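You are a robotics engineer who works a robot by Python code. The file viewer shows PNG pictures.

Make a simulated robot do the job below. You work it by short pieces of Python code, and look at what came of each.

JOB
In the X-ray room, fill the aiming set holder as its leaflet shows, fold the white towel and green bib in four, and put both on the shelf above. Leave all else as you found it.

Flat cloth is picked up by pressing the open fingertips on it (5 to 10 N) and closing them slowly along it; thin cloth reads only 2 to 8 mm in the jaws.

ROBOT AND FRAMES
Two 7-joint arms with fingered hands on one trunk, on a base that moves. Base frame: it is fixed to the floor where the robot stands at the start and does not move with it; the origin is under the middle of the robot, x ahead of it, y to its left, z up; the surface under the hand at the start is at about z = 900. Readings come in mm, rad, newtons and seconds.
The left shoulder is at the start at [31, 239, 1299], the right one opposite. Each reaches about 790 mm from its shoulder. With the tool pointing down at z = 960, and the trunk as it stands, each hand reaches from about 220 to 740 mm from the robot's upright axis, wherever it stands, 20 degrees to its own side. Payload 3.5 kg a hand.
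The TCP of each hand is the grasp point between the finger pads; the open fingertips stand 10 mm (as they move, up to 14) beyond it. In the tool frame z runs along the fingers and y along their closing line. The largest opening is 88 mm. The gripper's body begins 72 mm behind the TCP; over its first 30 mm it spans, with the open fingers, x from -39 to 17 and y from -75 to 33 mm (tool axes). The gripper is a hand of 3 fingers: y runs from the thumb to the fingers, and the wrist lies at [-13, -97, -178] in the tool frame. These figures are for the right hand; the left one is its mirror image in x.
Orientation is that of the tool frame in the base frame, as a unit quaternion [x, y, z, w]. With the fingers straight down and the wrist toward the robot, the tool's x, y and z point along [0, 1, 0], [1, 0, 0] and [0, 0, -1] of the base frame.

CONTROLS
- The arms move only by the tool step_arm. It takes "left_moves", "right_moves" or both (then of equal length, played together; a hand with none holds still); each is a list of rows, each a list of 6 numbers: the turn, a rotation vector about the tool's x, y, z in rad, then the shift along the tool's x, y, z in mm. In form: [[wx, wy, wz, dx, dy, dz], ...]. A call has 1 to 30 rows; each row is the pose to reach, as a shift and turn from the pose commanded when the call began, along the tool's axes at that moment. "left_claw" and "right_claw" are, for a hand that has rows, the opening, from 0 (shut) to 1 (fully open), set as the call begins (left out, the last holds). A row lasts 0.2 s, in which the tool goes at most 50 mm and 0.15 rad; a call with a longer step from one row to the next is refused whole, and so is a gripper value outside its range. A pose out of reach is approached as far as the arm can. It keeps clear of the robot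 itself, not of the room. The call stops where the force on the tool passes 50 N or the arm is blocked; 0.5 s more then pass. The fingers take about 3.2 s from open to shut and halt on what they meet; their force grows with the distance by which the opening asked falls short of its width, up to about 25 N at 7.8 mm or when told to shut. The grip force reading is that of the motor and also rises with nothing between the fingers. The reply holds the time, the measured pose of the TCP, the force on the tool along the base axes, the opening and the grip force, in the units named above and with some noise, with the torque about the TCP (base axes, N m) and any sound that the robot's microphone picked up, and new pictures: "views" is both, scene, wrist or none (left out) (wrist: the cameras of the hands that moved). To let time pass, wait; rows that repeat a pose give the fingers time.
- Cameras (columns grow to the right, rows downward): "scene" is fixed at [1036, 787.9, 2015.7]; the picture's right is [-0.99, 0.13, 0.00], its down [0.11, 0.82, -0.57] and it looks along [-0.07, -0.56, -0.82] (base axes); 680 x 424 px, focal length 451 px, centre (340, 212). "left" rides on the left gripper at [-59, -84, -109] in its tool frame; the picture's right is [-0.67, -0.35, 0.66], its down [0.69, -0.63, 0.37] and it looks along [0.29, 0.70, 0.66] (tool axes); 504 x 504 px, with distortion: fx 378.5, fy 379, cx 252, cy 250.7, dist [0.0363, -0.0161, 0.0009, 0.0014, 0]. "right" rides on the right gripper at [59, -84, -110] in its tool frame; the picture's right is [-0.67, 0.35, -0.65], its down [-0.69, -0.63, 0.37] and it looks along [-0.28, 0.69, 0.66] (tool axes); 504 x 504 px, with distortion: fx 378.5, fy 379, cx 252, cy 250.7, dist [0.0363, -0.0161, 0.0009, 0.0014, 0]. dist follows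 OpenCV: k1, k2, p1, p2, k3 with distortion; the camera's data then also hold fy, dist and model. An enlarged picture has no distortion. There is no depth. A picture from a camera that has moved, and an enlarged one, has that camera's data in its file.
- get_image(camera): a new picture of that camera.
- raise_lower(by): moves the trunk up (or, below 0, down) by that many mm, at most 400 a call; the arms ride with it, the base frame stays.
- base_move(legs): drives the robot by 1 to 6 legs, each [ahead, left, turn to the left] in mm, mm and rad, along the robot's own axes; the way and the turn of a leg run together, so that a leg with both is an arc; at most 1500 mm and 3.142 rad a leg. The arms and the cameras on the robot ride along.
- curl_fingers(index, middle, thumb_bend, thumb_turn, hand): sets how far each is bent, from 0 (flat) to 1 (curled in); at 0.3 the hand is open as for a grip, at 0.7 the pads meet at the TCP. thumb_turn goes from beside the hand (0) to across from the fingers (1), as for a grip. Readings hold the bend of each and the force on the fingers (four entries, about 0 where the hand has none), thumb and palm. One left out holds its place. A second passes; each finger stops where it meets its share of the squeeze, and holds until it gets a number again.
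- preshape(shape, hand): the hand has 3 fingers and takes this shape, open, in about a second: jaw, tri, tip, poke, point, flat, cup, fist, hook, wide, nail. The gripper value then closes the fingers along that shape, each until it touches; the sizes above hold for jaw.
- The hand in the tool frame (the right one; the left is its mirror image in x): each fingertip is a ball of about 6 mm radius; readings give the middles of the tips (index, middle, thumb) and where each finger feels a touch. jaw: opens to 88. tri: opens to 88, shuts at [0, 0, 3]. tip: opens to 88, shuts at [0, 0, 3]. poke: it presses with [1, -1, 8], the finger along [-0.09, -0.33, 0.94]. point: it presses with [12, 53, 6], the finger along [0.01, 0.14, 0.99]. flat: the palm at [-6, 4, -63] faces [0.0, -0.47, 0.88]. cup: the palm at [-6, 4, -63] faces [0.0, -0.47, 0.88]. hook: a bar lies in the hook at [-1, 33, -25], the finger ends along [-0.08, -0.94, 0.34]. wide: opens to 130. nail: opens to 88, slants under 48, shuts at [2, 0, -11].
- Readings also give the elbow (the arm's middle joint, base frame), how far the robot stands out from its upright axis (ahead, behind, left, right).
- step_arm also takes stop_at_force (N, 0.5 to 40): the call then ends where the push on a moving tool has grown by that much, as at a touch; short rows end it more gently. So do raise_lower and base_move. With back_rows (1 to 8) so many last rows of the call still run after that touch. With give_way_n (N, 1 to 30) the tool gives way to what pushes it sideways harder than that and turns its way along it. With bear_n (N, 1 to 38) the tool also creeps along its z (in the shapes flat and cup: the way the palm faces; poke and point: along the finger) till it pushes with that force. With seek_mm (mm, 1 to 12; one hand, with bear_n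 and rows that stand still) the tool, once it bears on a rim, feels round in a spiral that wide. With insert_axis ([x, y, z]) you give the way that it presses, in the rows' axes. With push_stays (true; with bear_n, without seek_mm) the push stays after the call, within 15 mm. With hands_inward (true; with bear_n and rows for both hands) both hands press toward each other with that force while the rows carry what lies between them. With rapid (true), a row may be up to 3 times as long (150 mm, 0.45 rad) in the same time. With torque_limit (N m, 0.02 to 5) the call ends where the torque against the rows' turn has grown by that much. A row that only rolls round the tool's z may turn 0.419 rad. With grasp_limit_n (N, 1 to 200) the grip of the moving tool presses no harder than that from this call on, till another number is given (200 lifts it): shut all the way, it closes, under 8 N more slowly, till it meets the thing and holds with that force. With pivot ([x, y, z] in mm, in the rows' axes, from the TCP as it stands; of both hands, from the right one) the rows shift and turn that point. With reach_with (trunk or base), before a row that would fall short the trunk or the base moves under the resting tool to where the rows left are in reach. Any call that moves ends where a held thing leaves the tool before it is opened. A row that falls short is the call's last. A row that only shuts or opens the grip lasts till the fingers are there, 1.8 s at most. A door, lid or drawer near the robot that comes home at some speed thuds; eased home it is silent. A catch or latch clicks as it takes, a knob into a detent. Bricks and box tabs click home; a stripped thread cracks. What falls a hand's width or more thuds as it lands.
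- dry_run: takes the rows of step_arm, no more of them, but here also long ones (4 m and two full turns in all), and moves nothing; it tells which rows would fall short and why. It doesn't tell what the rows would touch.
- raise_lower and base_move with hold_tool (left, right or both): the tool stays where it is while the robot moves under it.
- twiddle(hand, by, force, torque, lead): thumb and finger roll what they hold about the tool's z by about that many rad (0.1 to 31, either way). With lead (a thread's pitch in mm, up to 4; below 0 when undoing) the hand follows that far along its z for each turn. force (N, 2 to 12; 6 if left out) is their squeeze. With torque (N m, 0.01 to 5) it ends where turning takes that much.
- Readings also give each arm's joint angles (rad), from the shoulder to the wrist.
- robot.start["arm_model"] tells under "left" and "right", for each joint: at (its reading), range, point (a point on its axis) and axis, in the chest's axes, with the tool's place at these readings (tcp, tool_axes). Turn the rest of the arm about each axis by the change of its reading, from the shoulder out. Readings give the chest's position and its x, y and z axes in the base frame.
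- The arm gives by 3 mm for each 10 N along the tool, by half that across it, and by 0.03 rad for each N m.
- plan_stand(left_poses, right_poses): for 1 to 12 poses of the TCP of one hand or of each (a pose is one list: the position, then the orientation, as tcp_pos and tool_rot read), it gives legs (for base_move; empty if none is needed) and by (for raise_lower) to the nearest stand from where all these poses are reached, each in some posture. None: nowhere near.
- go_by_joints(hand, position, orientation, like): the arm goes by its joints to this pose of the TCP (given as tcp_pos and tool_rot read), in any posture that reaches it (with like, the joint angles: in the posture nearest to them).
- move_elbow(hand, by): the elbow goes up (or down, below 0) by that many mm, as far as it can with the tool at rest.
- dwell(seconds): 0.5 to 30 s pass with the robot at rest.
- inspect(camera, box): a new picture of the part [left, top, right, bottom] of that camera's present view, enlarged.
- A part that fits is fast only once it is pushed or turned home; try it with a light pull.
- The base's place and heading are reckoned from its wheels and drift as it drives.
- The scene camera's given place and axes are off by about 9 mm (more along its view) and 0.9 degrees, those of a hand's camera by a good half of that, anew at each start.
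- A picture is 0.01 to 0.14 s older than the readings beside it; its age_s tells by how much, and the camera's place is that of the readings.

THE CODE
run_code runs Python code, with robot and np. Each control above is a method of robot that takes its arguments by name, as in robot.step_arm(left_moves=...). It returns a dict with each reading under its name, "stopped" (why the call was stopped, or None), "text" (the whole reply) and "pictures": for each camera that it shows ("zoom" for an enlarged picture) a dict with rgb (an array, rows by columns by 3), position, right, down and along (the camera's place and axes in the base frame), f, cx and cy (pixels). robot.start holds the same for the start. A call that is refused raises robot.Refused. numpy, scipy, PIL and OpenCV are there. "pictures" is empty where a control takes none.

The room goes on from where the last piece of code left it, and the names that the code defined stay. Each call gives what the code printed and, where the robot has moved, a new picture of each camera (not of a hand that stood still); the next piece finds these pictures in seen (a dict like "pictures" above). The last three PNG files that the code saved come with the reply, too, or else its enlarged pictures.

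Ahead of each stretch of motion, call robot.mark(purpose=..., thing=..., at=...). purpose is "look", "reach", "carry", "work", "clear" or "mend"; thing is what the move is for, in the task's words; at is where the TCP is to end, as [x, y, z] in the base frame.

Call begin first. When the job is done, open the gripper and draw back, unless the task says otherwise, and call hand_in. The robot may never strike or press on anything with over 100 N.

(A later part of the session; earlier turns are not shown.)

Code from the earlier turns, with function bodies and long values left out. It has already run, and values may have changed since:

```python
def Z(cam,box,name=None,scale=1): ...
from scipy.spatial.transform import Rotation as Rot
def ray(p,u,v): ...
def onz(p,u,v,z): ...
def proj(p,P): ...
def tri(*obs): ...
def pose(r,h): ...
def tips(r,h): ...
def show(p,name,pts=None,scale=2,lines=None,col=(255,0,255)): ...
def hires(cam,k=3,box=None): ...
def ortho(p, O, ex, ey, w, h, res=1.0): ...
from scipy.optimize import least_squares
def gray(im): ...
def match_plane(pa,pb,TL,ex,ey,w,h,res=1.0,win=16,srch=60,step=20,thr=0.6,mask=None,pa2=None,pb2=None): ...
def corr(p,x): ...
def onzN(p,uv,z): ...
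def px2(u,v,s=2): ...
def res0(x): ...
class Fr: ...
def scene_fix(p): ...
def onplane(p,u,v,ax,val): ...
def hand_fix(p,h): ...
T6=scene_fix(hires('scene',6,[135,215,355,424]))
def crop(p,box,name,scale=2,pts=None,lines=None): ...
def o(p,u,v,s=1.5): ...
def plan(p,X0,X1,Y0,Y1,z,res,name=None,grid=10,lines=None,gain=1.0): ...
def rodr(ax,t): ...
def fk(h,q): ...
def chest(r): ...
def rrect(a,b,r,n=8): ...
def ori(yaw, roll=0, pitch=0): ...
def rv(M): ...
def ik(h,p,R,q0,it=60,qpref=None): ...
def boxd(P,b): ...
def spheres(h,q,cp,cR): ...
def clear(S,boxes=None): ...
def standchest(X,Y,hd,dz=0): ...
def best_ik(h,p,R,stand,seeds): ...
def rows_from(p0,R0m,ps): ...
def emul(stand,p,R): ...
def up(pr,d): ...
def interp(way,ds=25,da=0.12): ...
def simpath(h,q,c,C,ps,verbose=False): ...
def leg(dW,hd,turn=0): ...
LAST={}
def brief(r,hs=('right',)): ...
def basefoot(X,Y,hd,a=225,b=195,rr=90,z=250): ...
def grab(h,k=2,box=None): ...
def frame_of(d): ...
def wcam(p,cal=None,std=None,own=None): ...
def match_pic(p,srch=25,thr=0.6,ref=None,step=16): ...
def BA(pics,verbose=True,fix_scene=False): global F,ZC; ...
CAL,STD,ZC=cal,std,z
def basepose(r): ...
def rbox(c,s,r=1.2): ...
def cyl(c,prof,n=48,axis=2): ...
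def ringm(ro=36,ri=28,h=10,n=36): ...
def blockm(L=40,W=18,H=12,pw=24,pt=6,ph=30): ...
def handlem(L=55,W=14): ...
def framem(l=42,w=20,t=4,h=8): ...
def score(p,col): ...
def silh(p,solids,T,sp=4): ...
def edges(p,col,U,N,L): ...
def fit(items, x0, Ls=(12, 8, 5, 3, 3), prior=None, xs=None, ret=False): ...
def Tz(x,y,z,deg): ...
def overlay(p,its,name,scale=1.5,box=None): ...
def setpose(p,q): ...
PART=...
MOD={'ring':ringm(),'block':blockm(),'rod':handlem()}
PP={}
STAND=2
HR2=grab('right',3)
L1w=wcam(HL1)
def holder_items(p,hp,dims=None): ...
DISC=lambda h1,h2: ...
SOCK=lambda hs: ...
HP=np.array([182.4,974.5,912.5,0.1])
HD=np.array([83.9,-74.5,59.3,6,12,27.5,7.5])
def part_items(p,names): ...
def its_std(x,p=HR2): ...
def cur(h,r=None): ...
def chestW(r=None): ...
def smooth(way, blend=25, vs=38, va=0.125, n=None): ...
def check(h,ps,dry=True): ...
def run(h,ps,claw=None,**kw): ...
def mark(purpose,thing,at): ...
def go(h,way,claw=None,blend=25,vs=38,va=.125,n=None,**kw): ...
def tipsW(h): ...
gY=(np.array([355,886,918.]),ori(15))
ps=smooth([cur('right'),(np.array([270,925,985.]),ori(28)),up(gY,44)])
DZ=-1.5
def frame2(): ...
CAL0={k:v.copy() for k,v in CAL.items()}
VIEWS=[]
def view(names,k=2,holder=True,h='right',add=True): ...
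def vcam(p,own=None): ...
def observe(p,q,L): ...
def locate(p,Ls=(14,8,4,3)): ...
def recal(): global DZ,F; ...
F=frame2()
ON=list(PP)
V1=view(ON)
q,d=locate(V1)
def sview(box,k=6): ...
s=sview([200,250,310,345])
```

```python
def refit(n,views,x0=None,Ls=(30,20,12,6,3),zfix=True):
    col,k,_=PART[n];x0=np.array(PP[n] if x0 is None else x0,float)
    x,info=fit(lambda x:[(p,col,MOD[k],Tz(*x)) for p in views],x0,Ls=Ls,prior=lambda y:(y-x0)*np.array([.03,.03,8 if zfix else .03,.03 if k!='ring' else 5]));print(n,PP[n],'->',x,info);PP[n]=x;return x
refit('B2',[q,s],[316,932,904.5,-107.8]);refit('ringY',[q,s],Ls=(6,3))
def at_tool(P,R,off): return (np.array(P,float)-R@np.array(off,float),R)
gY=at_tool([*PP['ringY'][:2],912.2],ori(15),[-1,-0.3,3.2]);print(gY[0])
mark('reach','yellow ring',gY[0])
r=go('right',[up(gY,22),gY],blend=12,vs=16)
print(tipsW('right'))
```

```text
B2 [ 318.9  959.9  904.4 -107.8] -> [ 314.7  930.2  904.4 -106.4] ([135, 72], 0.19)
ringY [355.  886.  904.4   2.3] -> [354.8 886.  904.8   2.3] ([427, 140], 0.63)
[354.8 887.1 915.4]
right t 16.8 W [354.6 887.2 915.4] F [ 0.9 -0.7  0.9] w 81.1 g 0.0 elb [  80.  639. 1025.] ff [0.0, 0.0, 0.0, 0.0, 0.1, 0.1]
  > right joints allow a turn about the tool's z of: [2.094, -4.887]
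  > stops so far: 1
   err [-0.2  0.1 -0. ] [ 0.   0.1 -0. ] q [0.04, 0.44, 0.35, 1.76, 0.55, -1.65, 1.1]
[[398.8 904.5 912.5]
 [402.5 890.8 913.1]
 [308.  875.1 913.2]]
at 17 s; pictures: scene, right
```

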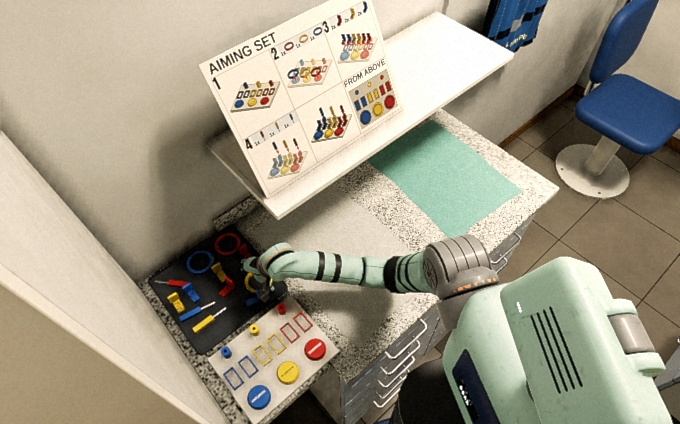

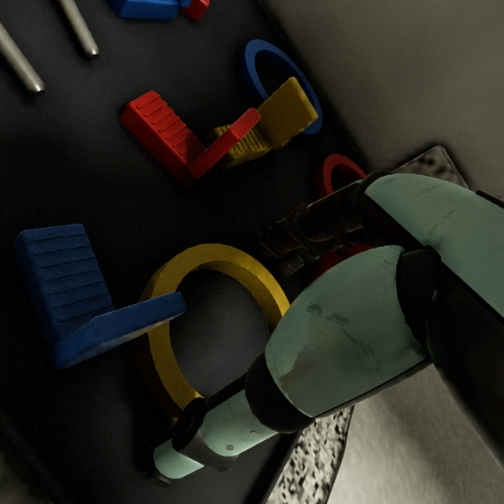

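```python
def grip(h,claw,limit=None,n=1,**kw):
    a={h+'_moves':[[0,0,0,0,0,0]]*n,h+'_claw':float(claw)}
    if limit is not None: a['grasp_limit_n']=limit
    r=robot.step_arm(**a,**kw);brief(r,(h,));print('   tips',r[h+'_fingertips']);return r
r=grip('right',0,10)
print(r['text']);print(tipsW('right'))
```

```text
right t 18.3 W [354.6 887.1 915.8] F [ 1.1 -0.6  0.9] w 67.3 g 9.7 elb [  80.  639. 1025.] ff [5.6, 3.7, 0.1, 0.0, 8.9, 0.1]
  > right joints allow a turn about the tool's z of: [2.094, -4.887]
  > stops so far: 1
   tips [[5.0, 39.0, 4.7], [-9.6, 39.9, 3.1], [-0.3, -37.6, 2.7]]
t: 18.3
left_tcp_pos: [1123.4, 809.8, 1070.1]
left_tool_rot: [0.663, 0.749, 0.0, -0.001]
left_wrist_force: [0.6, 0.2, -0.6]
left_mean force: [0.56, 0.19, -0.57]
left_moment: [0.02, 0.06, -0.1]
left_width: 87.6
left_grip_force: 0.0
left_shape: jaw
left_bend: [0.3, 0.3, 0.3, 0.97]
left_finger forces: [0.0, 0.1, 0.0, 0.0, 0.0, 0.0]
left_fingertips: [[-4.9, 47.9, 2.5], [9.2, 50.1, 3.1], [-0.9, -50.5, 1.5]]
left_joint angles: [0.785, 0.604, -0.796, 2.271, 1.401, -2.435, 2.152]
left_elbow: [947.0, 1061.0, 1131.0]
right_tcp_pos: [1196.7, 205.7, 915.9]
right_tool_rot: [0.915, 0.404, 0.001, 0.0]
right_wrist_force: [0.1, -1.2, 0.9]
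right_mean force: [-0.05, -1.14, 0.93]
right_moment: [0.17, 0.12, 0.12]
right_width: 67.3
right_grip_force: 9.7
right_shape: jaw
right_bend: [0.39, 0.4, 0.4, 0.99]
right_finger forces: [5.6, 3.7, 0.1, 0.0, 8.9, 0.1]
right_fingertips: [[5.0, 39.0, 4.7], [-9.6, 39.9, 3.1], [-0.3, -37.6, 2.7]]
right_touch: [[3.8, 36.1, 3.7], [-9.0, 36.4, 2.7], [-1.2, -33.9, 3.6]]
right_joint angles: [0.038, 0.436, 0.349, 1.766, 0.552, -1.648, 1.103]
right_elbow: [839.0, 303.0, 1025.0]
right joints allow a turn about the tool's z of: [2.094, -4.887]
trunk travel left (down, up): [-368.0, 86.0]
robot x, y, heading: [742.1, 670.4, 0.126]
stands out: [460.0, 260.0, 430.0, 570.0]
chest position: [722.3, 666.7, 1293.4]
chest axes: [[0.9923, 0.1218, -0.023], [-0.1218, 0.9925, 0.0008], [0.0229, 0.002, 0.9997]]
stops so far: 1
[[391.  902.  911.1]
 [395.6 888.2 912.7]
 [318.3 877.1 913. ]]
at 18 s; pictures: scene, right
```

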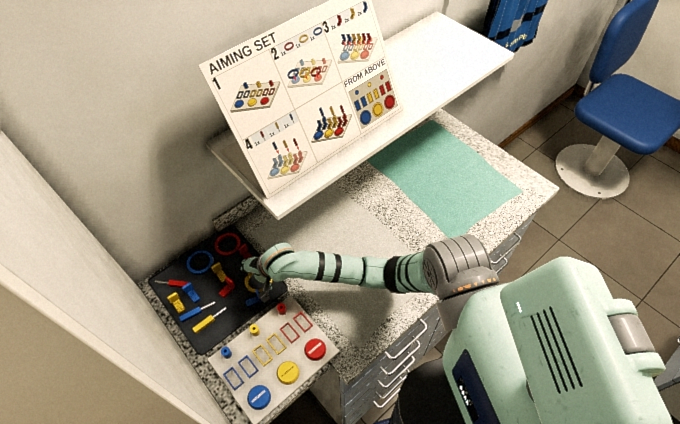

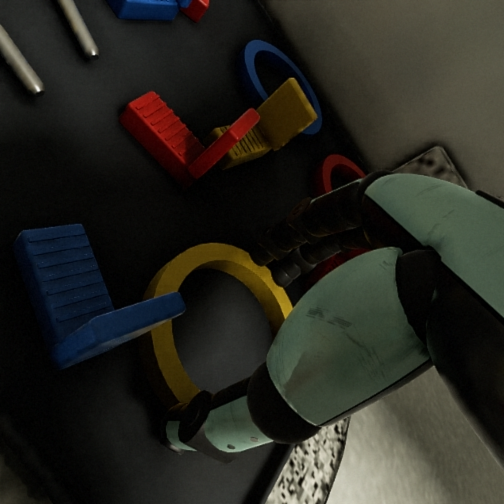

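```python
def seat(kind,k):
    Rm,t=Tz(*HP);pit=HD[0]
    if kind=='disc': return t+Rm@[HD[1],(1-k)*pit,0]
    if kind=='sock': return t+Rm@[HD[2],(1-k)*pit,HD[5]]
    return t+Rm@[0,(2.5-k)*pit/2,0]
def inhand(n):
    p,R=cur('right');Ro,t=Tz(*PP[n]);return R.T@Ro,R.T@(t-p)
HELD=inhand('ringY');print(HELD[1])
p,R=cur('right');dY=at_tool(seat('disc',1),ori(42),HELD[1]+[0,1,0])
way=[(p+[0,0,54],R),(dY[0]+[30,-10,48],ori(38)),up(dY,20)]
ps=smooth([cur('right')]+way,blend=16,vs=32)
if check('right',ps)>8:
    mark('carry','yellow ring',dY[0]);r=run('right',ps);print(r['right_fingertips'])
```

```text
[-1.1 -0.1 11. ]
sim err 0.3 {'shelf': (26, 3, 2), 'counter': (42, 15, 9)} q [-0.06  0.19 -0.16  2.24  0.45 -1.93  1.17] q4 1.78 2.28
dry: every row is in reach
right t 21.7 W [105.6 974.4 943.4] F [1.8 1.1 1.1] w 67.2 g 9.9 elb [  2. 643. 998.] ff [6.0, 3.9, 0.0, 0.1, 9.2, 0.1]
  > right joints allow a turn about the tool's z of: [0.698, -5.585]
  > stops so far: 1
   err [-0.9 -0.2 -0.1] [-0.   0.1  0. ] q [-0.06, 0.23, -0.18, 2.25, 0.48, -1.95, 1.23]
[[5.0, 39.0, 4.7], [-8.9, 39.8, 2.8], [-0.3, -37.6, 2.7]]
at 22 s; pictures: scene, right
```

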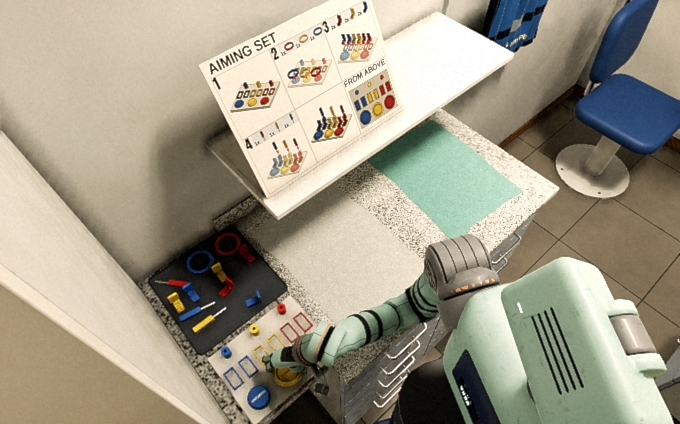

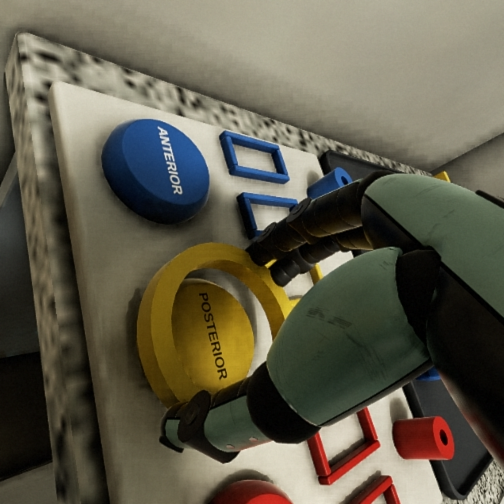

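```python
def held_T(H=None):
    H=H or HELD;p,R=cur('right');return R@H[0],p+R@H[1]
def fit_held(n,views,T0,sig=(2,2,1,.05,.05,.05),Ls=(14,8,4,3),model=None):
    col,k,_=PART[n];mod=model or MOD[k]
    def T(x): return Rot.from_rotvec(x[3:]).as_matrix()@T0[0],T0[1]+x[:3]
    x,info=fit(lambda x:[(p,col,mod,T(x)) for p in views],np.zeros(6),Ls=Ls,prior=lambda y:y/np.array(sig),xs=np.array([1,1,1,.02,.02,.02]))
    print('held',n,'shift',x[:3].round(2),'rot',np.degrees(x[3:]).round(1),info);return T(x)
ON.remove('ringY')
V=view([]);V['its']=[i for k,i in enumerate(V['its']) if k!=4]
q,d=locate(V);recal();q,d=locate(V)
s=sview([240,335,340,415],5)
T=fit_held('ringY',[q,s],held_T());print(T[1],seat('disc',1))
its=V['its']+[(None,'y',MOD['ring'],T)]
overlay(q,its,'a.png',1.2);overlay(s,its,'b.png',2)
```

```text
locate n 516 med 0.83 true-told TCP [-0.6 -0.7 -0.6] rot [ 0.  -0.8  0.1]
mount [4.81 0.4  3.25] [ 0.57 -0.37  0.4 ] stand [-1.32  7.26] 0.71 DZ -0.17
[[ 0.22  0.03  0.49 -0.02 -0.09  0.  ]
 [ 0.08 -0.03 -0.01 -0.    0.    0.06]
 [-0.22  0.16 -0.49  0.02  0.07 -0.06]]
locate n 517 med 0.83 true-told TCP [-0.4 -0.5 -0.7] rot [ 0.  -0.7  0.1]
held ringY shift [ 1.9  0.1 -1.4] rot [ 0.1 -1.8  1.8] ([282, 129], 0.53)
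[107.9 973.5 930.9] [107.9 974.4 912.5]
at 22 s; pictures: a.png, b.png
```

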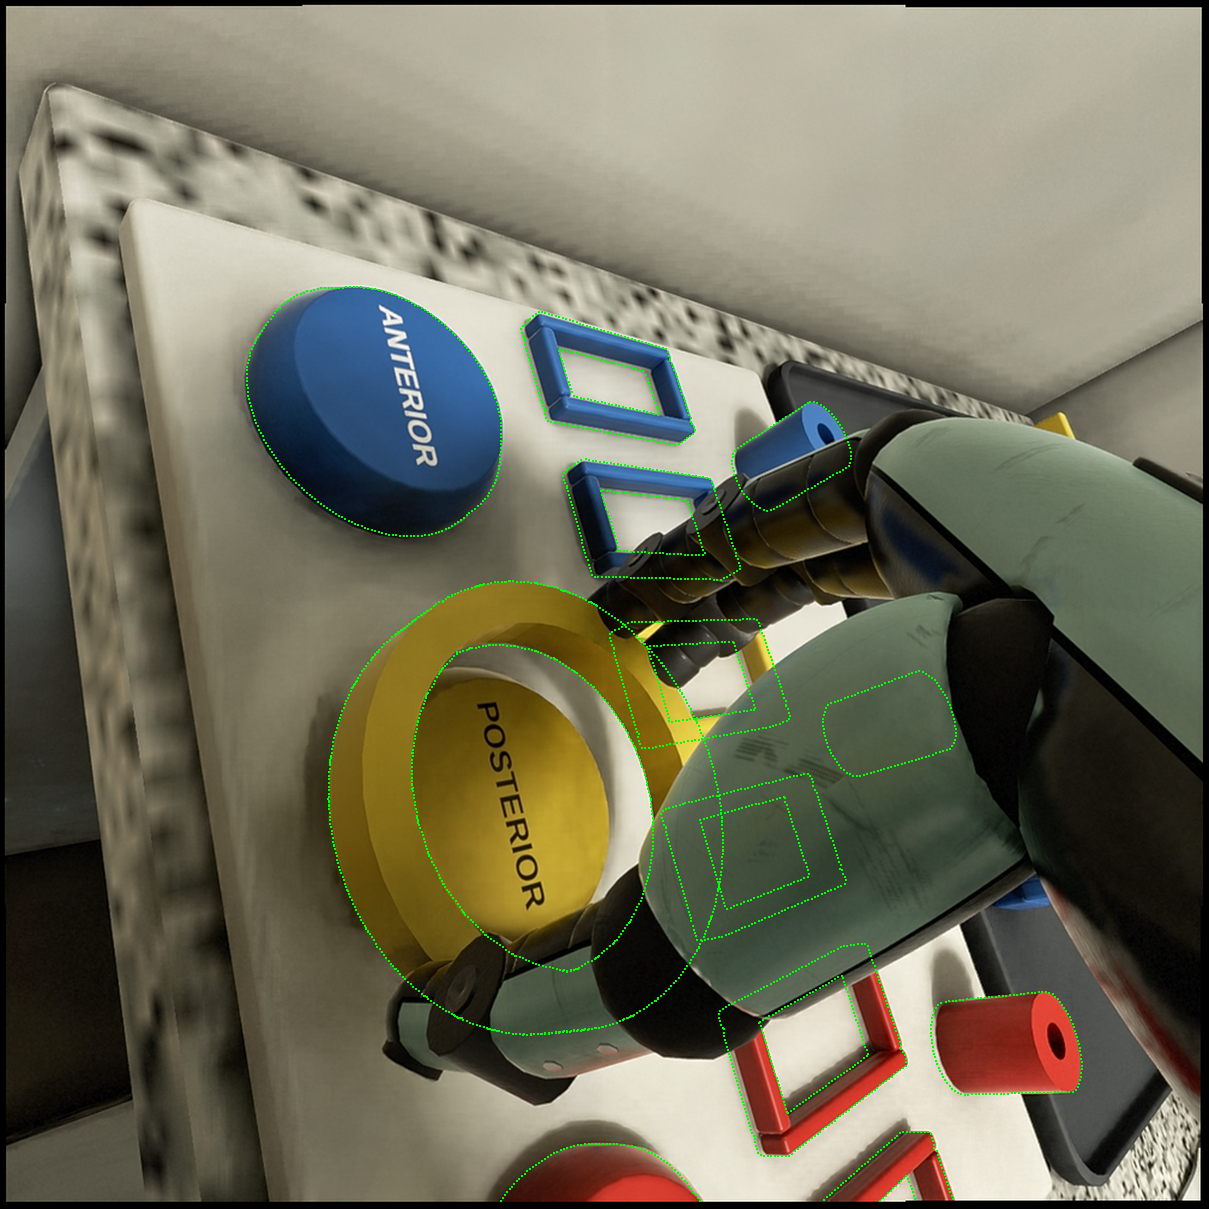

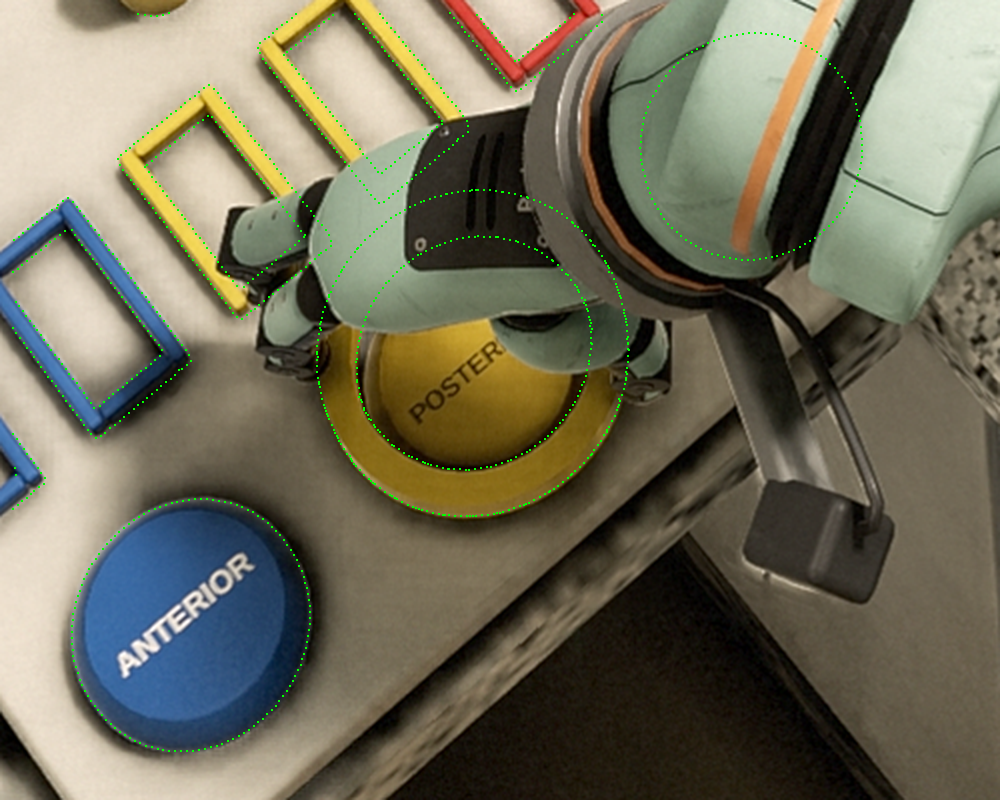

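```python
p,R=cur('right');dl=seat('disc',1)-T[1]
r=go('right',[(p+[dl[0],dl[1],-5],R),(p+dl+[0,0,-0.3],R)],blend=2,vs=5,stop_at_force=6)
```

```text
right t 23.3 W [106.6 975.3 924.5] F [1.6 0.3 0.9] w 67.2 g 9.9 elb [   5.  635. 1000.] ff [5.9, 3.9, 0.0, 0.0, 9.3, 0.0]
  > right joints allow a turn about the tool's z of: [0.698, -5.585]
  > stops so far: 1
   err [ 1.3  0.  -0.1] [-0.1 -0.  -0.1] q [-0.07, 0.26, -0.21, 2.2, 0.44, -1.86, 1.22]
at 23 s; pictures: scene, right
```

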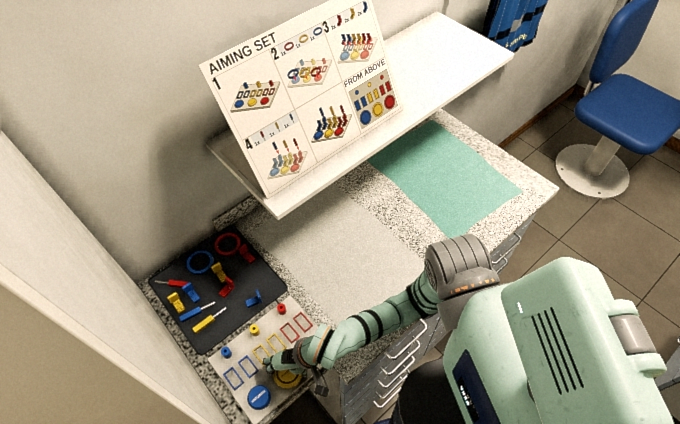

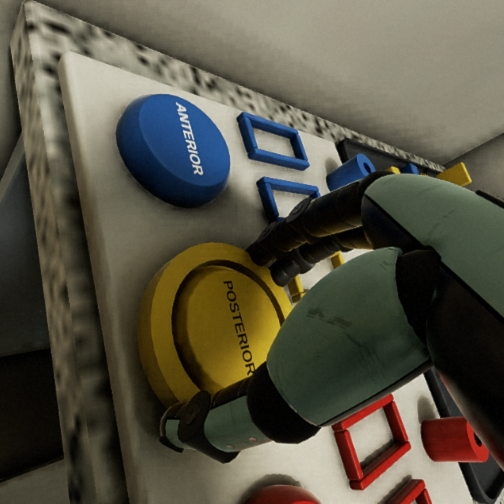

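```python
PP['ringY']=np.r_[seat('disc',1),0]
p,R=cur('right')
for yaw,roll in [(55,0),(55,-6),(55,-12)]:
    gB=at_tool([*PP['ringB'][:2],912.3],ori(yaw,roll),[-1,0,3.2])
    way=[(p+[0,0,42],R),(np.array([400,985,972.]),ori(yaw-3,roll)),up(gB,46),gB]
    ps=smooth([cur('right')]+way,blend=20);print(yaw,roll,len(ps));check('right',ps)
```

```text
55 0 15
sim err 5.7 {'counter': (45, 15, 1), 'holder': (59, 9, 0), 'shelf': (-4, 17, 13), 'leaflet': (35, 18, 13), 'wall': (37, 5, 13), 'nook': (51, 9, 14)} q [ 0.8   0.8   0.24  0.27  1.1  -0.94 -0.47] q4 0.19 2.27
dry: every row is in reach
55 -6 15
sim err 0.4 {'counter': (45, 15, 1), 'holder': (59, 9, 0), 'shelf': (26, 17, 14), 'leaflet': (53, 20, 12), 'wall': (43, 5, 14), 'nook': (50, 9, 14)} q [ 0.72  0.78  0.16  0.45  1.02 -0.92 -0.33] q4 0.45 2.27
dry: every row is in reach
55 -12 15
sim err 0.4 {'counter': (45, 15, 1), 'holder': (59, 9, 0), 'shelf': (31, 18, 12), 'wall': (49, 5, 13), 'leaflet': (57, 20, 12), 'nook': (49, 9, 14)} q [ 0.64  0.78  0.07  0.61  0.91 -0.91 -0.17] q4 0.61 2.27
dry: every row is in reach
at 23 s; pictures: scene
```

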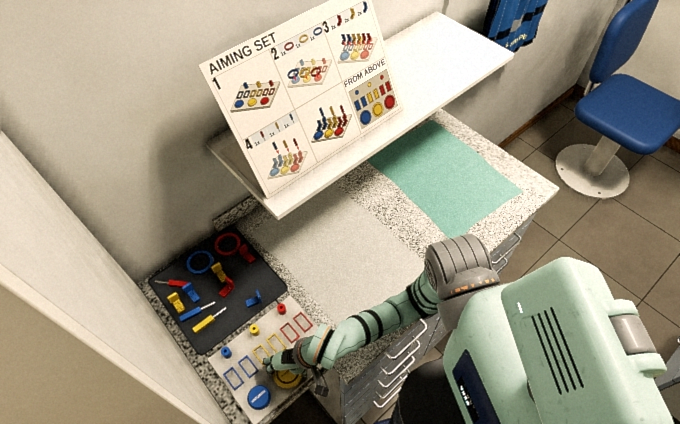

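```python
gB=at_tool([*PP['ringB'][:2],912.3],ori(55,-8),[-1,0,3.2])
p,R=cur('right')
mark('clear','yellow ring',p+[0,0,45]);grip('right',0.93)
way=[(p+[0,0,48],R),(np.array([400,990,980.]),ori(50,-8)),up(gB,48)]
mark('reach','blue ring',gB[0]);r=go('right',way,blend=20)
V=view(ON);q,d=locate(V);recal();q,d=locate(V)
overlay(q,V['its'],'a.png',1.2)
s=sview([135,215,345,424],3);overlay(s,part_items(None,list(PP)),'b.png',2)
c,C=chestW();print(clear(spheres('right',np.array(r['right_joint angles']),c,C)))
```

```text
right t 24.5 W [106.6 975.4 924.7] F [1.7 0.1 1. ] w 80.9 g 0.1 elb [   5.  635. 1000.] ff [0.0, 0.0, 0.0, 0.0, 0.0, 0.0]
  > right joints allow a turn about the tool's z of: [0.698, -5.585]
  > stops so far: 1
   tips [[5.2, 47.0, 3.1], [-8.9, 46.6, 2.7], [0.2, -46.8, 2.7]]
right t 28.0 W [510.5 975.8 963.4] F [ 0.4 -1.   0.1] w 81.1 g 0.1 elb [ 205.  740. 1152.] ff [0.0, 0.0, 0.1, 0.0, 0.1, 0.1]
  > right joints allow a turn about the tool's z of: [1.396, -0.349]
  > stops so far: 1
   err [1.2 0.2 0.1] [ 0.1 -0.3  0.3] q [0.61, 0.83, 0.16, 0.78, 1.0, -1.13, -0.08]
locate n 668 med 0.52 true-told TCP [-0.4 -0.1  0.1] rot [0.  0.1 0. ]
mount [4.8  0.32 3.21] [ 0.59 -0.4   0.4 ] stand [-1.41  7.1 ] 0.69 DZ -0.13
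[[ 0.26  0.04  0.54 -0.02 -0.07 -0.  ]
 [ 0.04 -0.06  0.07 -0.01  0.01  0.05]
 [-0.18  0.18 -0.41  0.02  0.07 -0.07]
 [-0.04 -0.05 -0.22  0.01 -0.03  0.02]]
locate n 667 med 0.52 true-told TCP [-0.2 -0.   0.1] rot [0.  0.1 0. ]
(23, 'shelf', 18)
at 28 s; pictures: scene, right, a.png, b.png
```

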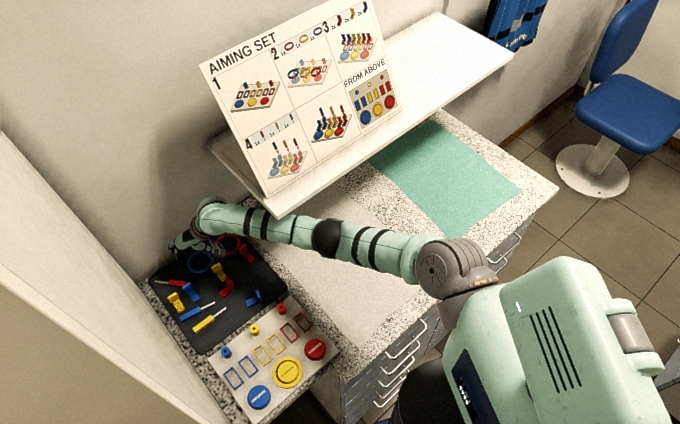

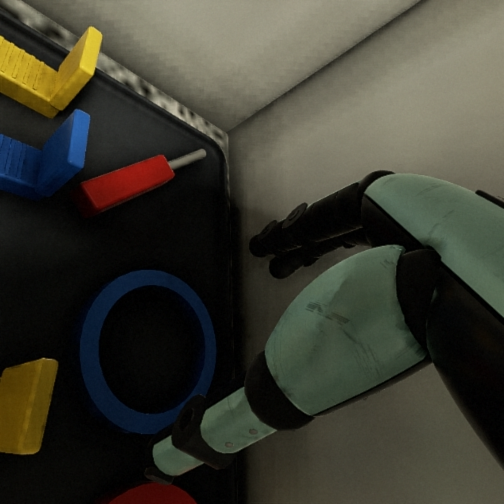

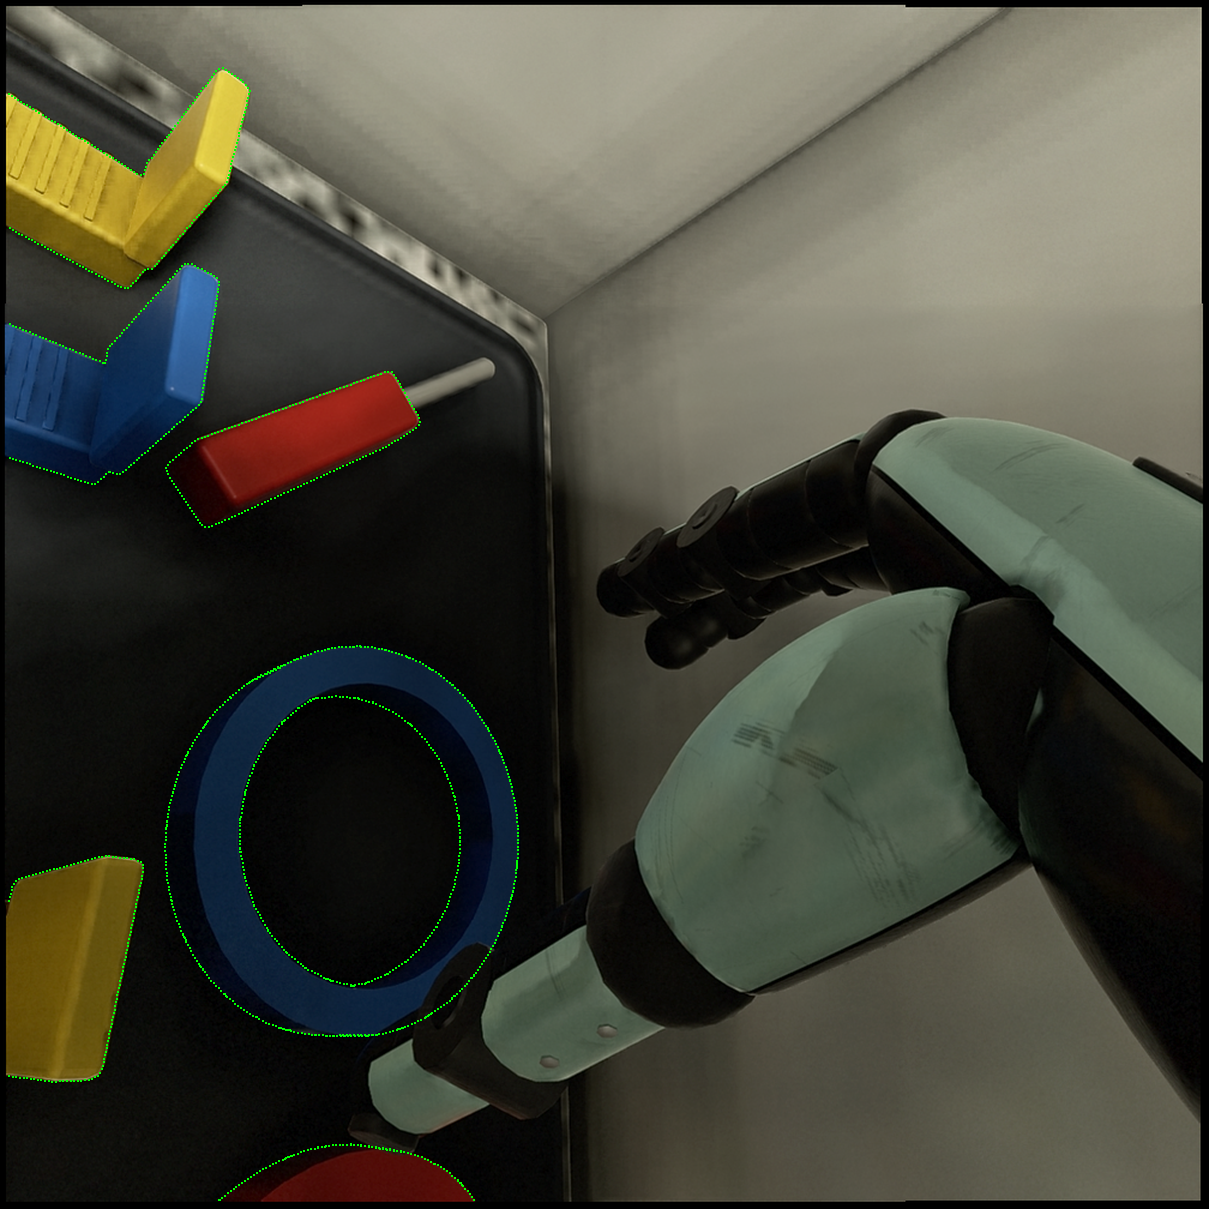

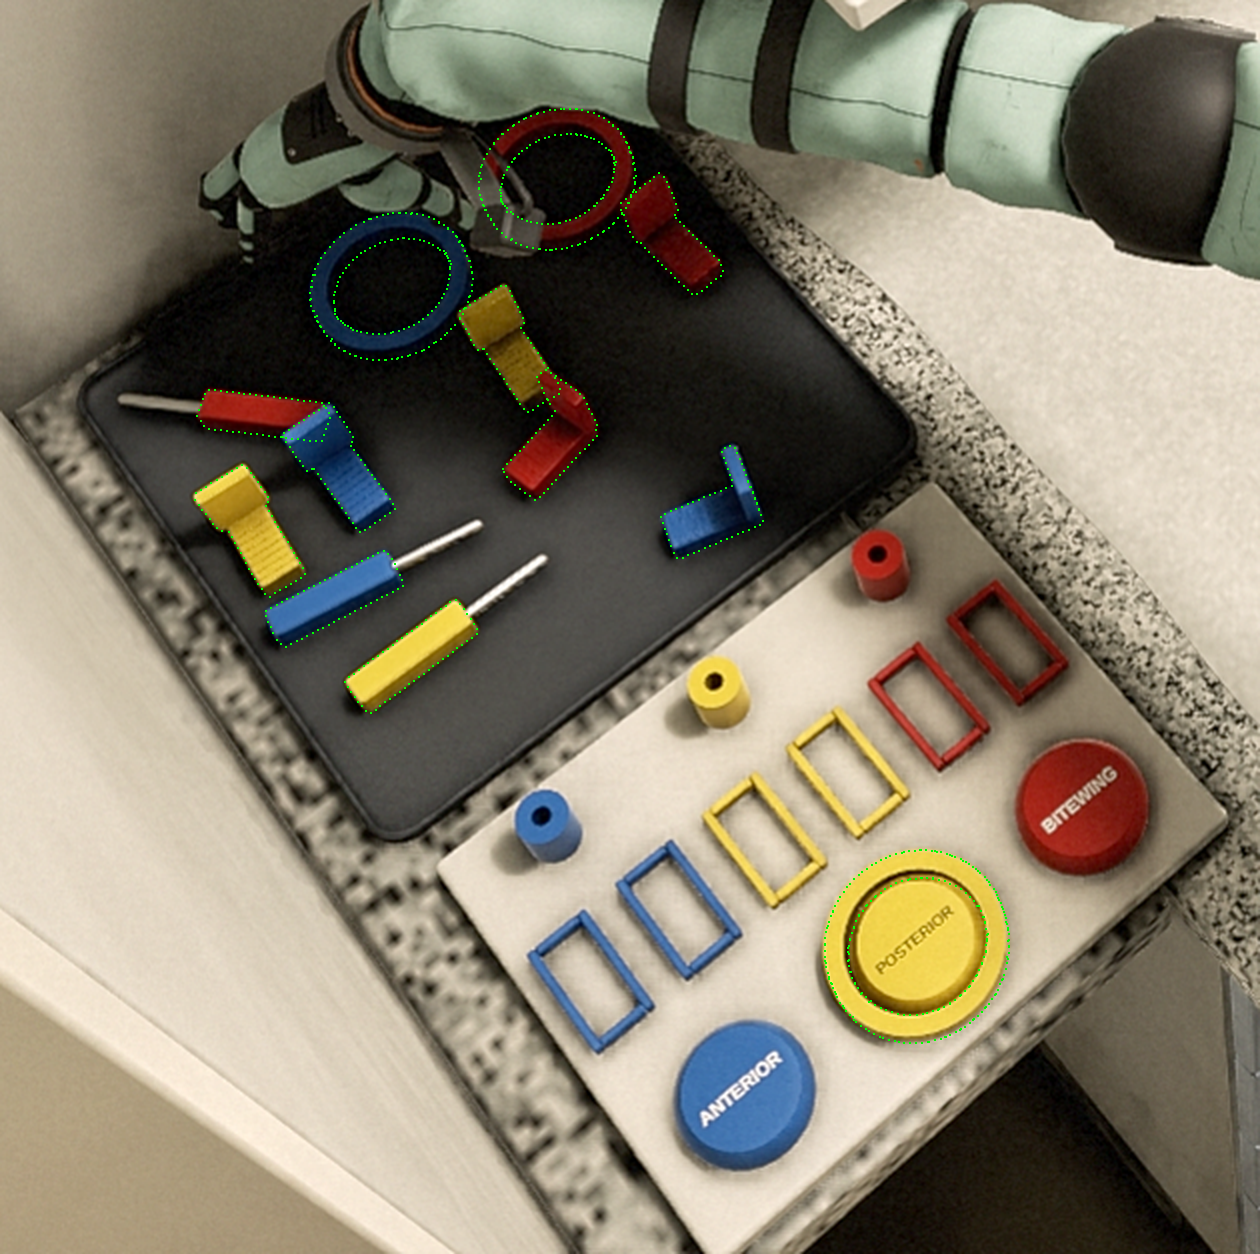

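```python
gB=at_tool([*PP['ringB'][:2],912.0],ori(55,-8),[-1,0.5,3.2])
r=go('right',[up(gB,22),gB],blend=12,vs=16)
r=grip('right',0,10)
if 62<r['right_width']<73:
    HELD=inhand('ringB');print(HELD[1]);ON.remove('ringB')
    p,R=cur('right');dB=at_tool(seat('disc',0),ori(42,-8),HELD[1]+[0,0.5,0])
    way=[(p+[0,0,20],R),(p+[-6,8,54],R),(dB[0]+[40,-8,48],ori(44,-8)),up(dB,20)]
    ps=smooth([cur('right')]+way,blend=14,vs=32)
    if check('right',ps)>8:
        mark('carry','blue ring',dB[0]);r=run('right',ps);print(r['right_fingertips'])
```

```text
right t 30.0 W [507.4 975.3 915.5] F [1.5 1.2 2.5] w 81.1 g 0.0 elb [ 199.  754. 1148.] ff [0.0, 0.0, 0.1, 0.0, 0.0, 0.0]
  > right joints allow a turn about the tool's z of: [1.222, -0.175]
  > stops so far: 1
   err [-1.6  0.1  0.4] [-0.3  0.1 -0.1] q [0.64, 0.78, 0.13, 0.61, 0.97, -0.97, -0.2]
right t 31.5 W [507.3 975.2 915.5] F [1.6 1.4 2.6] w 67.2 g 10.4 elb [ 199.  754. 1149.] ff [5.1, 3.5, 0.0, 0.1, 8.6, 0.1]
  > right joints allow a turn about the tool's z of: [1.222, -0.175]
  > stops so far: 1
   tips [[4.7, 38.8, 3.9], [-9.5, 39.0, 2.6], [0.5, -38.2, 2.7]]
[-1.3  1.5 11.4]
sim err 0.3 {'wall': (47, 5, 0), 'shelf': (27, 18, 1), 'leaflet': (54, 20, 1), 'cupboard': (47, 5, 15), 'counter': (54, 15, 15)} q [ 0.24  0.15 -0.28  1.93  0.38 -2.06  1.3 ] q4 0.63 1.97
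dry: every row is in reach
right t 35.8 W [ 104.3 1059.1  943.1] F [2.2 0.3 0.3] w 67.2 g 9.7 elb [  37.  736. 1014.] ff [5.1, 3.6, 0.0, 0.0, 8.8, 0.0]
  > right joints allow a turn about the tool's z of: [0.698, -5.585]
  > stops so far: 1
   err [-0.   0.  -0.5] [ 0.1 -0.2  0. ] q [0.26, 0.24, -0.35, 1.94, 0.47, -2.09, 1.41]
[[4.7, 38.8, 3.9], [-9.5, 39.0, 2.6], [0.5, -38.2, 2.7]]
at 36 s; pictures: scene, right
```

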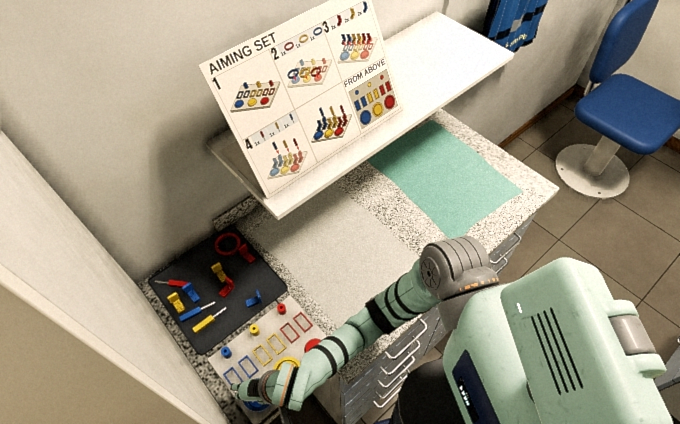

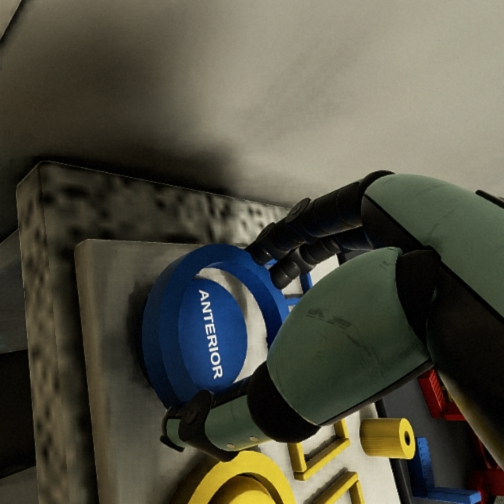

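```python
CMD={}
def cmd(h):
    if h not in CMD: return cur(h)
    p,R=CMD[h];return F.toW(p),F.R.inv().as_matrix()@R
def setcmd(h,pr): CMD[h]=(F.toB(pr[0]),F.R.as_matrix()@pr[1])
def run(h,ps,claw=None,**kw):
    a={h+'_moves':rows_from(*cmd(h),ps)}
    if claw is not None: a[h+'_claw']=float(claw)
    r=robot.step_arm(**a,**kw);brief(r,(h,))
    p,R=cur(h);e=p-ps[-1][0]
    if r.get('stopped') or 'bear_n' in kw or 'give_way_n' in kw or np.linalg.norm(e)>4: CMD.pop(h,None)
    else: setcmd(h,ps[-1])
    print('   err',e,np.degrees(rv(R@ps[-1][1].T)),'q',np.round(r[h+'_joint angles'],2).tolist());return r
def go(h,way,claw=None,blend=25,vs=38,va=.125,n=None,**kw):
    ps=smooth([cmd(h)]+list(way),blend,vs,va,n);return run(h,ps,claw,**kw)
def brief(r,hs=('right',)):
    LAST['r']=r
    if r.get('stopped'): print('STOPPED:',r['stopped'])
    for h in hs:
        p,R=pose(r,h)
        print(h,'t',r['t'],'W',F.toW(p),'F',F.R.inv().apply(r[h+'_wrist_force']),'w',r[h+'_width'],'g',r[h+'_grip_force'],'elb',F.toW(r[h+'_elbow']).round(),'ff',r[h+'_finger forces'])
    for l in r['text'].split('\n'):
        if not l.startswith(('left_','right_','t:','trunk travel','robot x','stands out','chest ','stops so far','right joints allow','left joints allow')): print('  >',l)
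# true frame size from the clean scene view
def fr_its(x): 
    FRm=framem(x[0],x[1],x[2],x[3]);return [(p,'bbyyrr'[k],FRm,(Tz(*HP)[0],seat('frame',k)+[x[4],x[5],0])) for k in range(6) for p in (T6,L1w)]
x,info=fit(fr_its,[42,20,4,7.5,0,0],Ls=(3,),prior=lambda y:(y-[42,20,4,7.5,0,0])*.01)
for t_,h_ in [(4,7.5),(3.5,7.5),(3,7.5),(3,7),(3,8),(3.5,7),(3,6)]:
    for l_,w_ in [(42,20),(43,21),(44,22)]:
        e=[]
        for p,col,sol,T_ in fr_its([l_,w_,t_,h_,0,0]):
            P,N,U=silh(p,sol,T_);off,ok=edges(p,col,U,N,4);e+=list(off[ok])
        print(t_,h_,l_,w_,np.mean(np.abs(e)).round(2),np.mean(e).round(2),end=' | ')
    print()
V=view(ON+['ringY']);V['its']=[i for k,i in enumerate(V['its']) if k not in(0,4)]
q,d=locate(V)
s=sview([215,350,315,424],5)
T=fit_held('ringB',[q],held_T());print(T[1],seat('disc',0))
its=V['its']+[(None,'b',MOD['ring'],T)]
overlay(q,its,'a.png',1.2)
```

```text
4 7.5 42 20 0.97 -0.9 | 4 7.5 43 21 1.55 -1.05 | 4 7.5 44 22 2.24 -1.02 | 
3.5 7.5 42 20 0.93 -0.34 | 3.5 7.5 43 21 0.99 -0.5 | 3.5 7.5 44 22 1.88 -0.8 | 
3 7.5 42 20 1.37 0.07 | 3 7.5 43 21 0.96 0.08 | 3 7.5 44 22 1.36 -0.26 | 
3 7 42 20 1.47 0.19 | 3 7 43 21 1.08 0.21 | 3 7 44 22 1.41 -0.11 | 
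3 8 42 20 1.33 -0.05 | 3 8 43 21 0.88 -0.04 | 3 8 44 22 1.39 -0.4 | 
3.5 7 42 20 1.03 -0.21 | 3.5 7 43 21 1.04 -0.35 | 3.5 7 44 22 1.87 -0.65 | 
3 6 42 20 1.74 0.46 | 3 6 43 21 1.39 0.53 | 3 6 44 22 1.61 0.09 | 
locate n 437 med 0.68 true-told TCP [-1.7 -0.6  0.9] rot [-0.2  0.2  0.2]
held ringB shift [-0.3 -1.3 -0.3] rot [-0.5 -1.7 -1. ] ([248], 0.34)
[ 107.1 1056.7  931.6] [ 107.8 1058.3  912.5]
at 36 s; pictures: a.png
```

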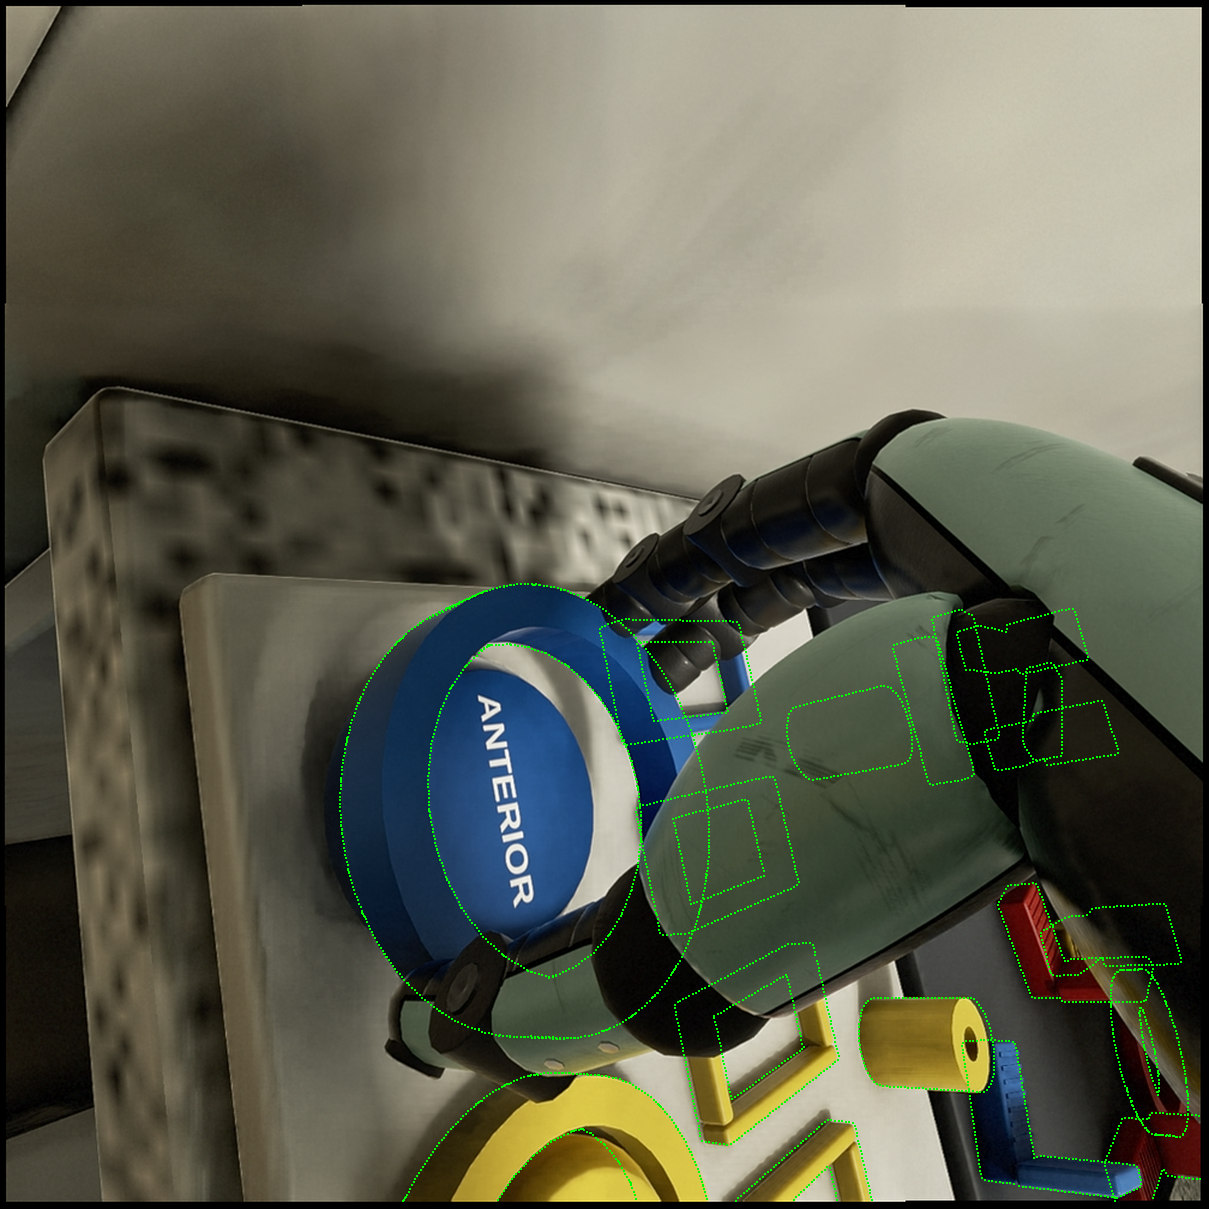

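```python
FRAME=framem(42.6,20.6,3.2,8);HD[6]=8;VIEWS.pop()
p,R=cmd('right');dl=np.array([0.2,1.3,-19.4])
r=go('right',[(p+[dl[0],dl[1],-5],R),(p+dl+[0,0,-0.5],R)],blend=2,vs=5,stop_at_force=6)
p,R=cmd('right')
for yaw,roll in [(48,0),(48,-8)]:
    gR=at_tool([*PP['ringR'][:2],912.0],ori(yaw,roll),[-1,0.5,3.2])
    way=[(p+[0,0,46],R),(np.array([400,985,975.]),ori(42,-8)),(np.array([500,960,966.]),ori(45,-8)),up(gR,26),gR]
    ps=smooth([cur('right')]+way,blend=20);print(yaw,roll,len(ps));check('right',ps)
```

```text
right t 37.4 W [ 104.8 1060.4  923.7] F [1.1 0.2 2.3] w 66.3 g 9.7 elb [  42.  730. 1014.] ff [6.2, 4.0, 0.0, 0.0, 9.3, 0.1]
   err [0.3 0.  0.5] [-0.1 -0.1  0. ] q [0.25, 0.26, -0.38, 1.89, 0.43, -2.01, 1.42]
48 0 16
sim err 0.3 {'cupboard': (46, 5, 0), 'holder': (58, 9, 0), 'shelf': (26, 3, 13), 'leaflet': (50, 21, 12), 'wall': (39, 5, 15), 'splash': (28, 5, 15), 'counter': (50, 9, 15), 'nook': (54, 9, 15)} q [ 0.35  0.89  0.2   0.83  1.24 -1.04 -0.08] q4 0.83 1.97
dry: every row is in reach
48 -8 16
sim err 0.3 {'cupboard': (46, 5, 0), 'holder': (58, 9, 0), 'shelf': (28, 21, 11), 'leaflet': (51, 21, 12), 'wall': (46, 5, 14), 'splash': (36, 5, 15), 'counter': (50, 9, 15), 'nook': (52, 9, 15)} q [ 0.31  0.89  0.13  0.95  1.06 -1.01  0.06] q4 0.95 1.97
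dry: every row is in reach
at 37 s; pictures: scene, right
```

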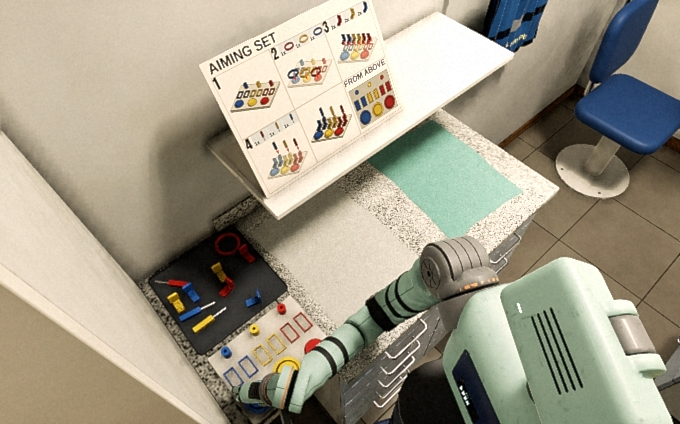

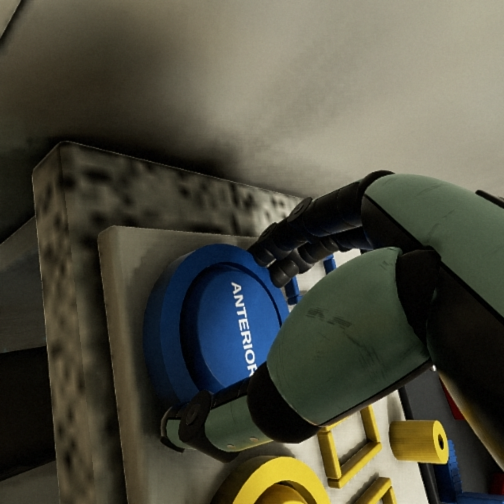

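```python
PP['ringB']=np.r_[seat('disc',0),0]
gR=at_tool([*PP['ringR'][:2],912.0],ori(48,-4),[-1,0.5,3.2])
p,R=cmd('right')
mark('clear','blue ring',p+[0,0,45]);grip('right',0.93)
way=[(p+[0,0,50],R),(np.array([400,990,978.]),ori(42,-8)),(np.array([504,955,968.]),ori(45,-6)),up(gR,26)]
mark('reach','red ring',gR[0]);r=go('right',way,blend=20)
V=view(ON);q,d=locate(V)
overlay(q,V['its'],'a.png',1.2)
s=sview([135,215,345,424],3);overlay(s,part_items(None,list(PP))+holder_items(None,HP),'b.png',2)
c,C=chestW();print(clear(spheres('right',np.array(r['right_joint angles']),c,C)),tipsW('right'))
```

```text
right t 38.5 W [ 104.7 1060.5  923.8] F [0.9 0.3 1.8] w 81.3 g 0.2 elb [  42.  730. 1014.] ff [0.0, 0.0, 0.1, 0.1, 0.0, 0.1]
   tips [[3.9, 47.2, 2.8], [-9.5, 45.5, 4.2], [-0.2, -46.6, 2.1]]
right t 42.8 W [506.5 885.1 939.9] F [ 1.8 -0.2 -0.3] w 81.1 g 0.0 elb [ 199.  656. 1131.] ff [0.1, 0.0, 0.0, 0.1, 0.0, 0.0]
   err [-0.3 -0.6 -1.3] [ 0.2  0.1 -0.4] q [0.3, 0.91, 0.22, 1.0, 1.15, -1.12, 0.08]
locate n 621 med 0.5 true-told TCP [-0.2  0.1  0.4] rot [-0.3  0.1 -0.1]
(33, 'shelf', 3) [[535.6 922.4 936.9]
 [545.4 913.1 937.9]
 [475.4 850.4 937.7]]
at 43 s; pictures: scene, right, a.png, b.png
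```

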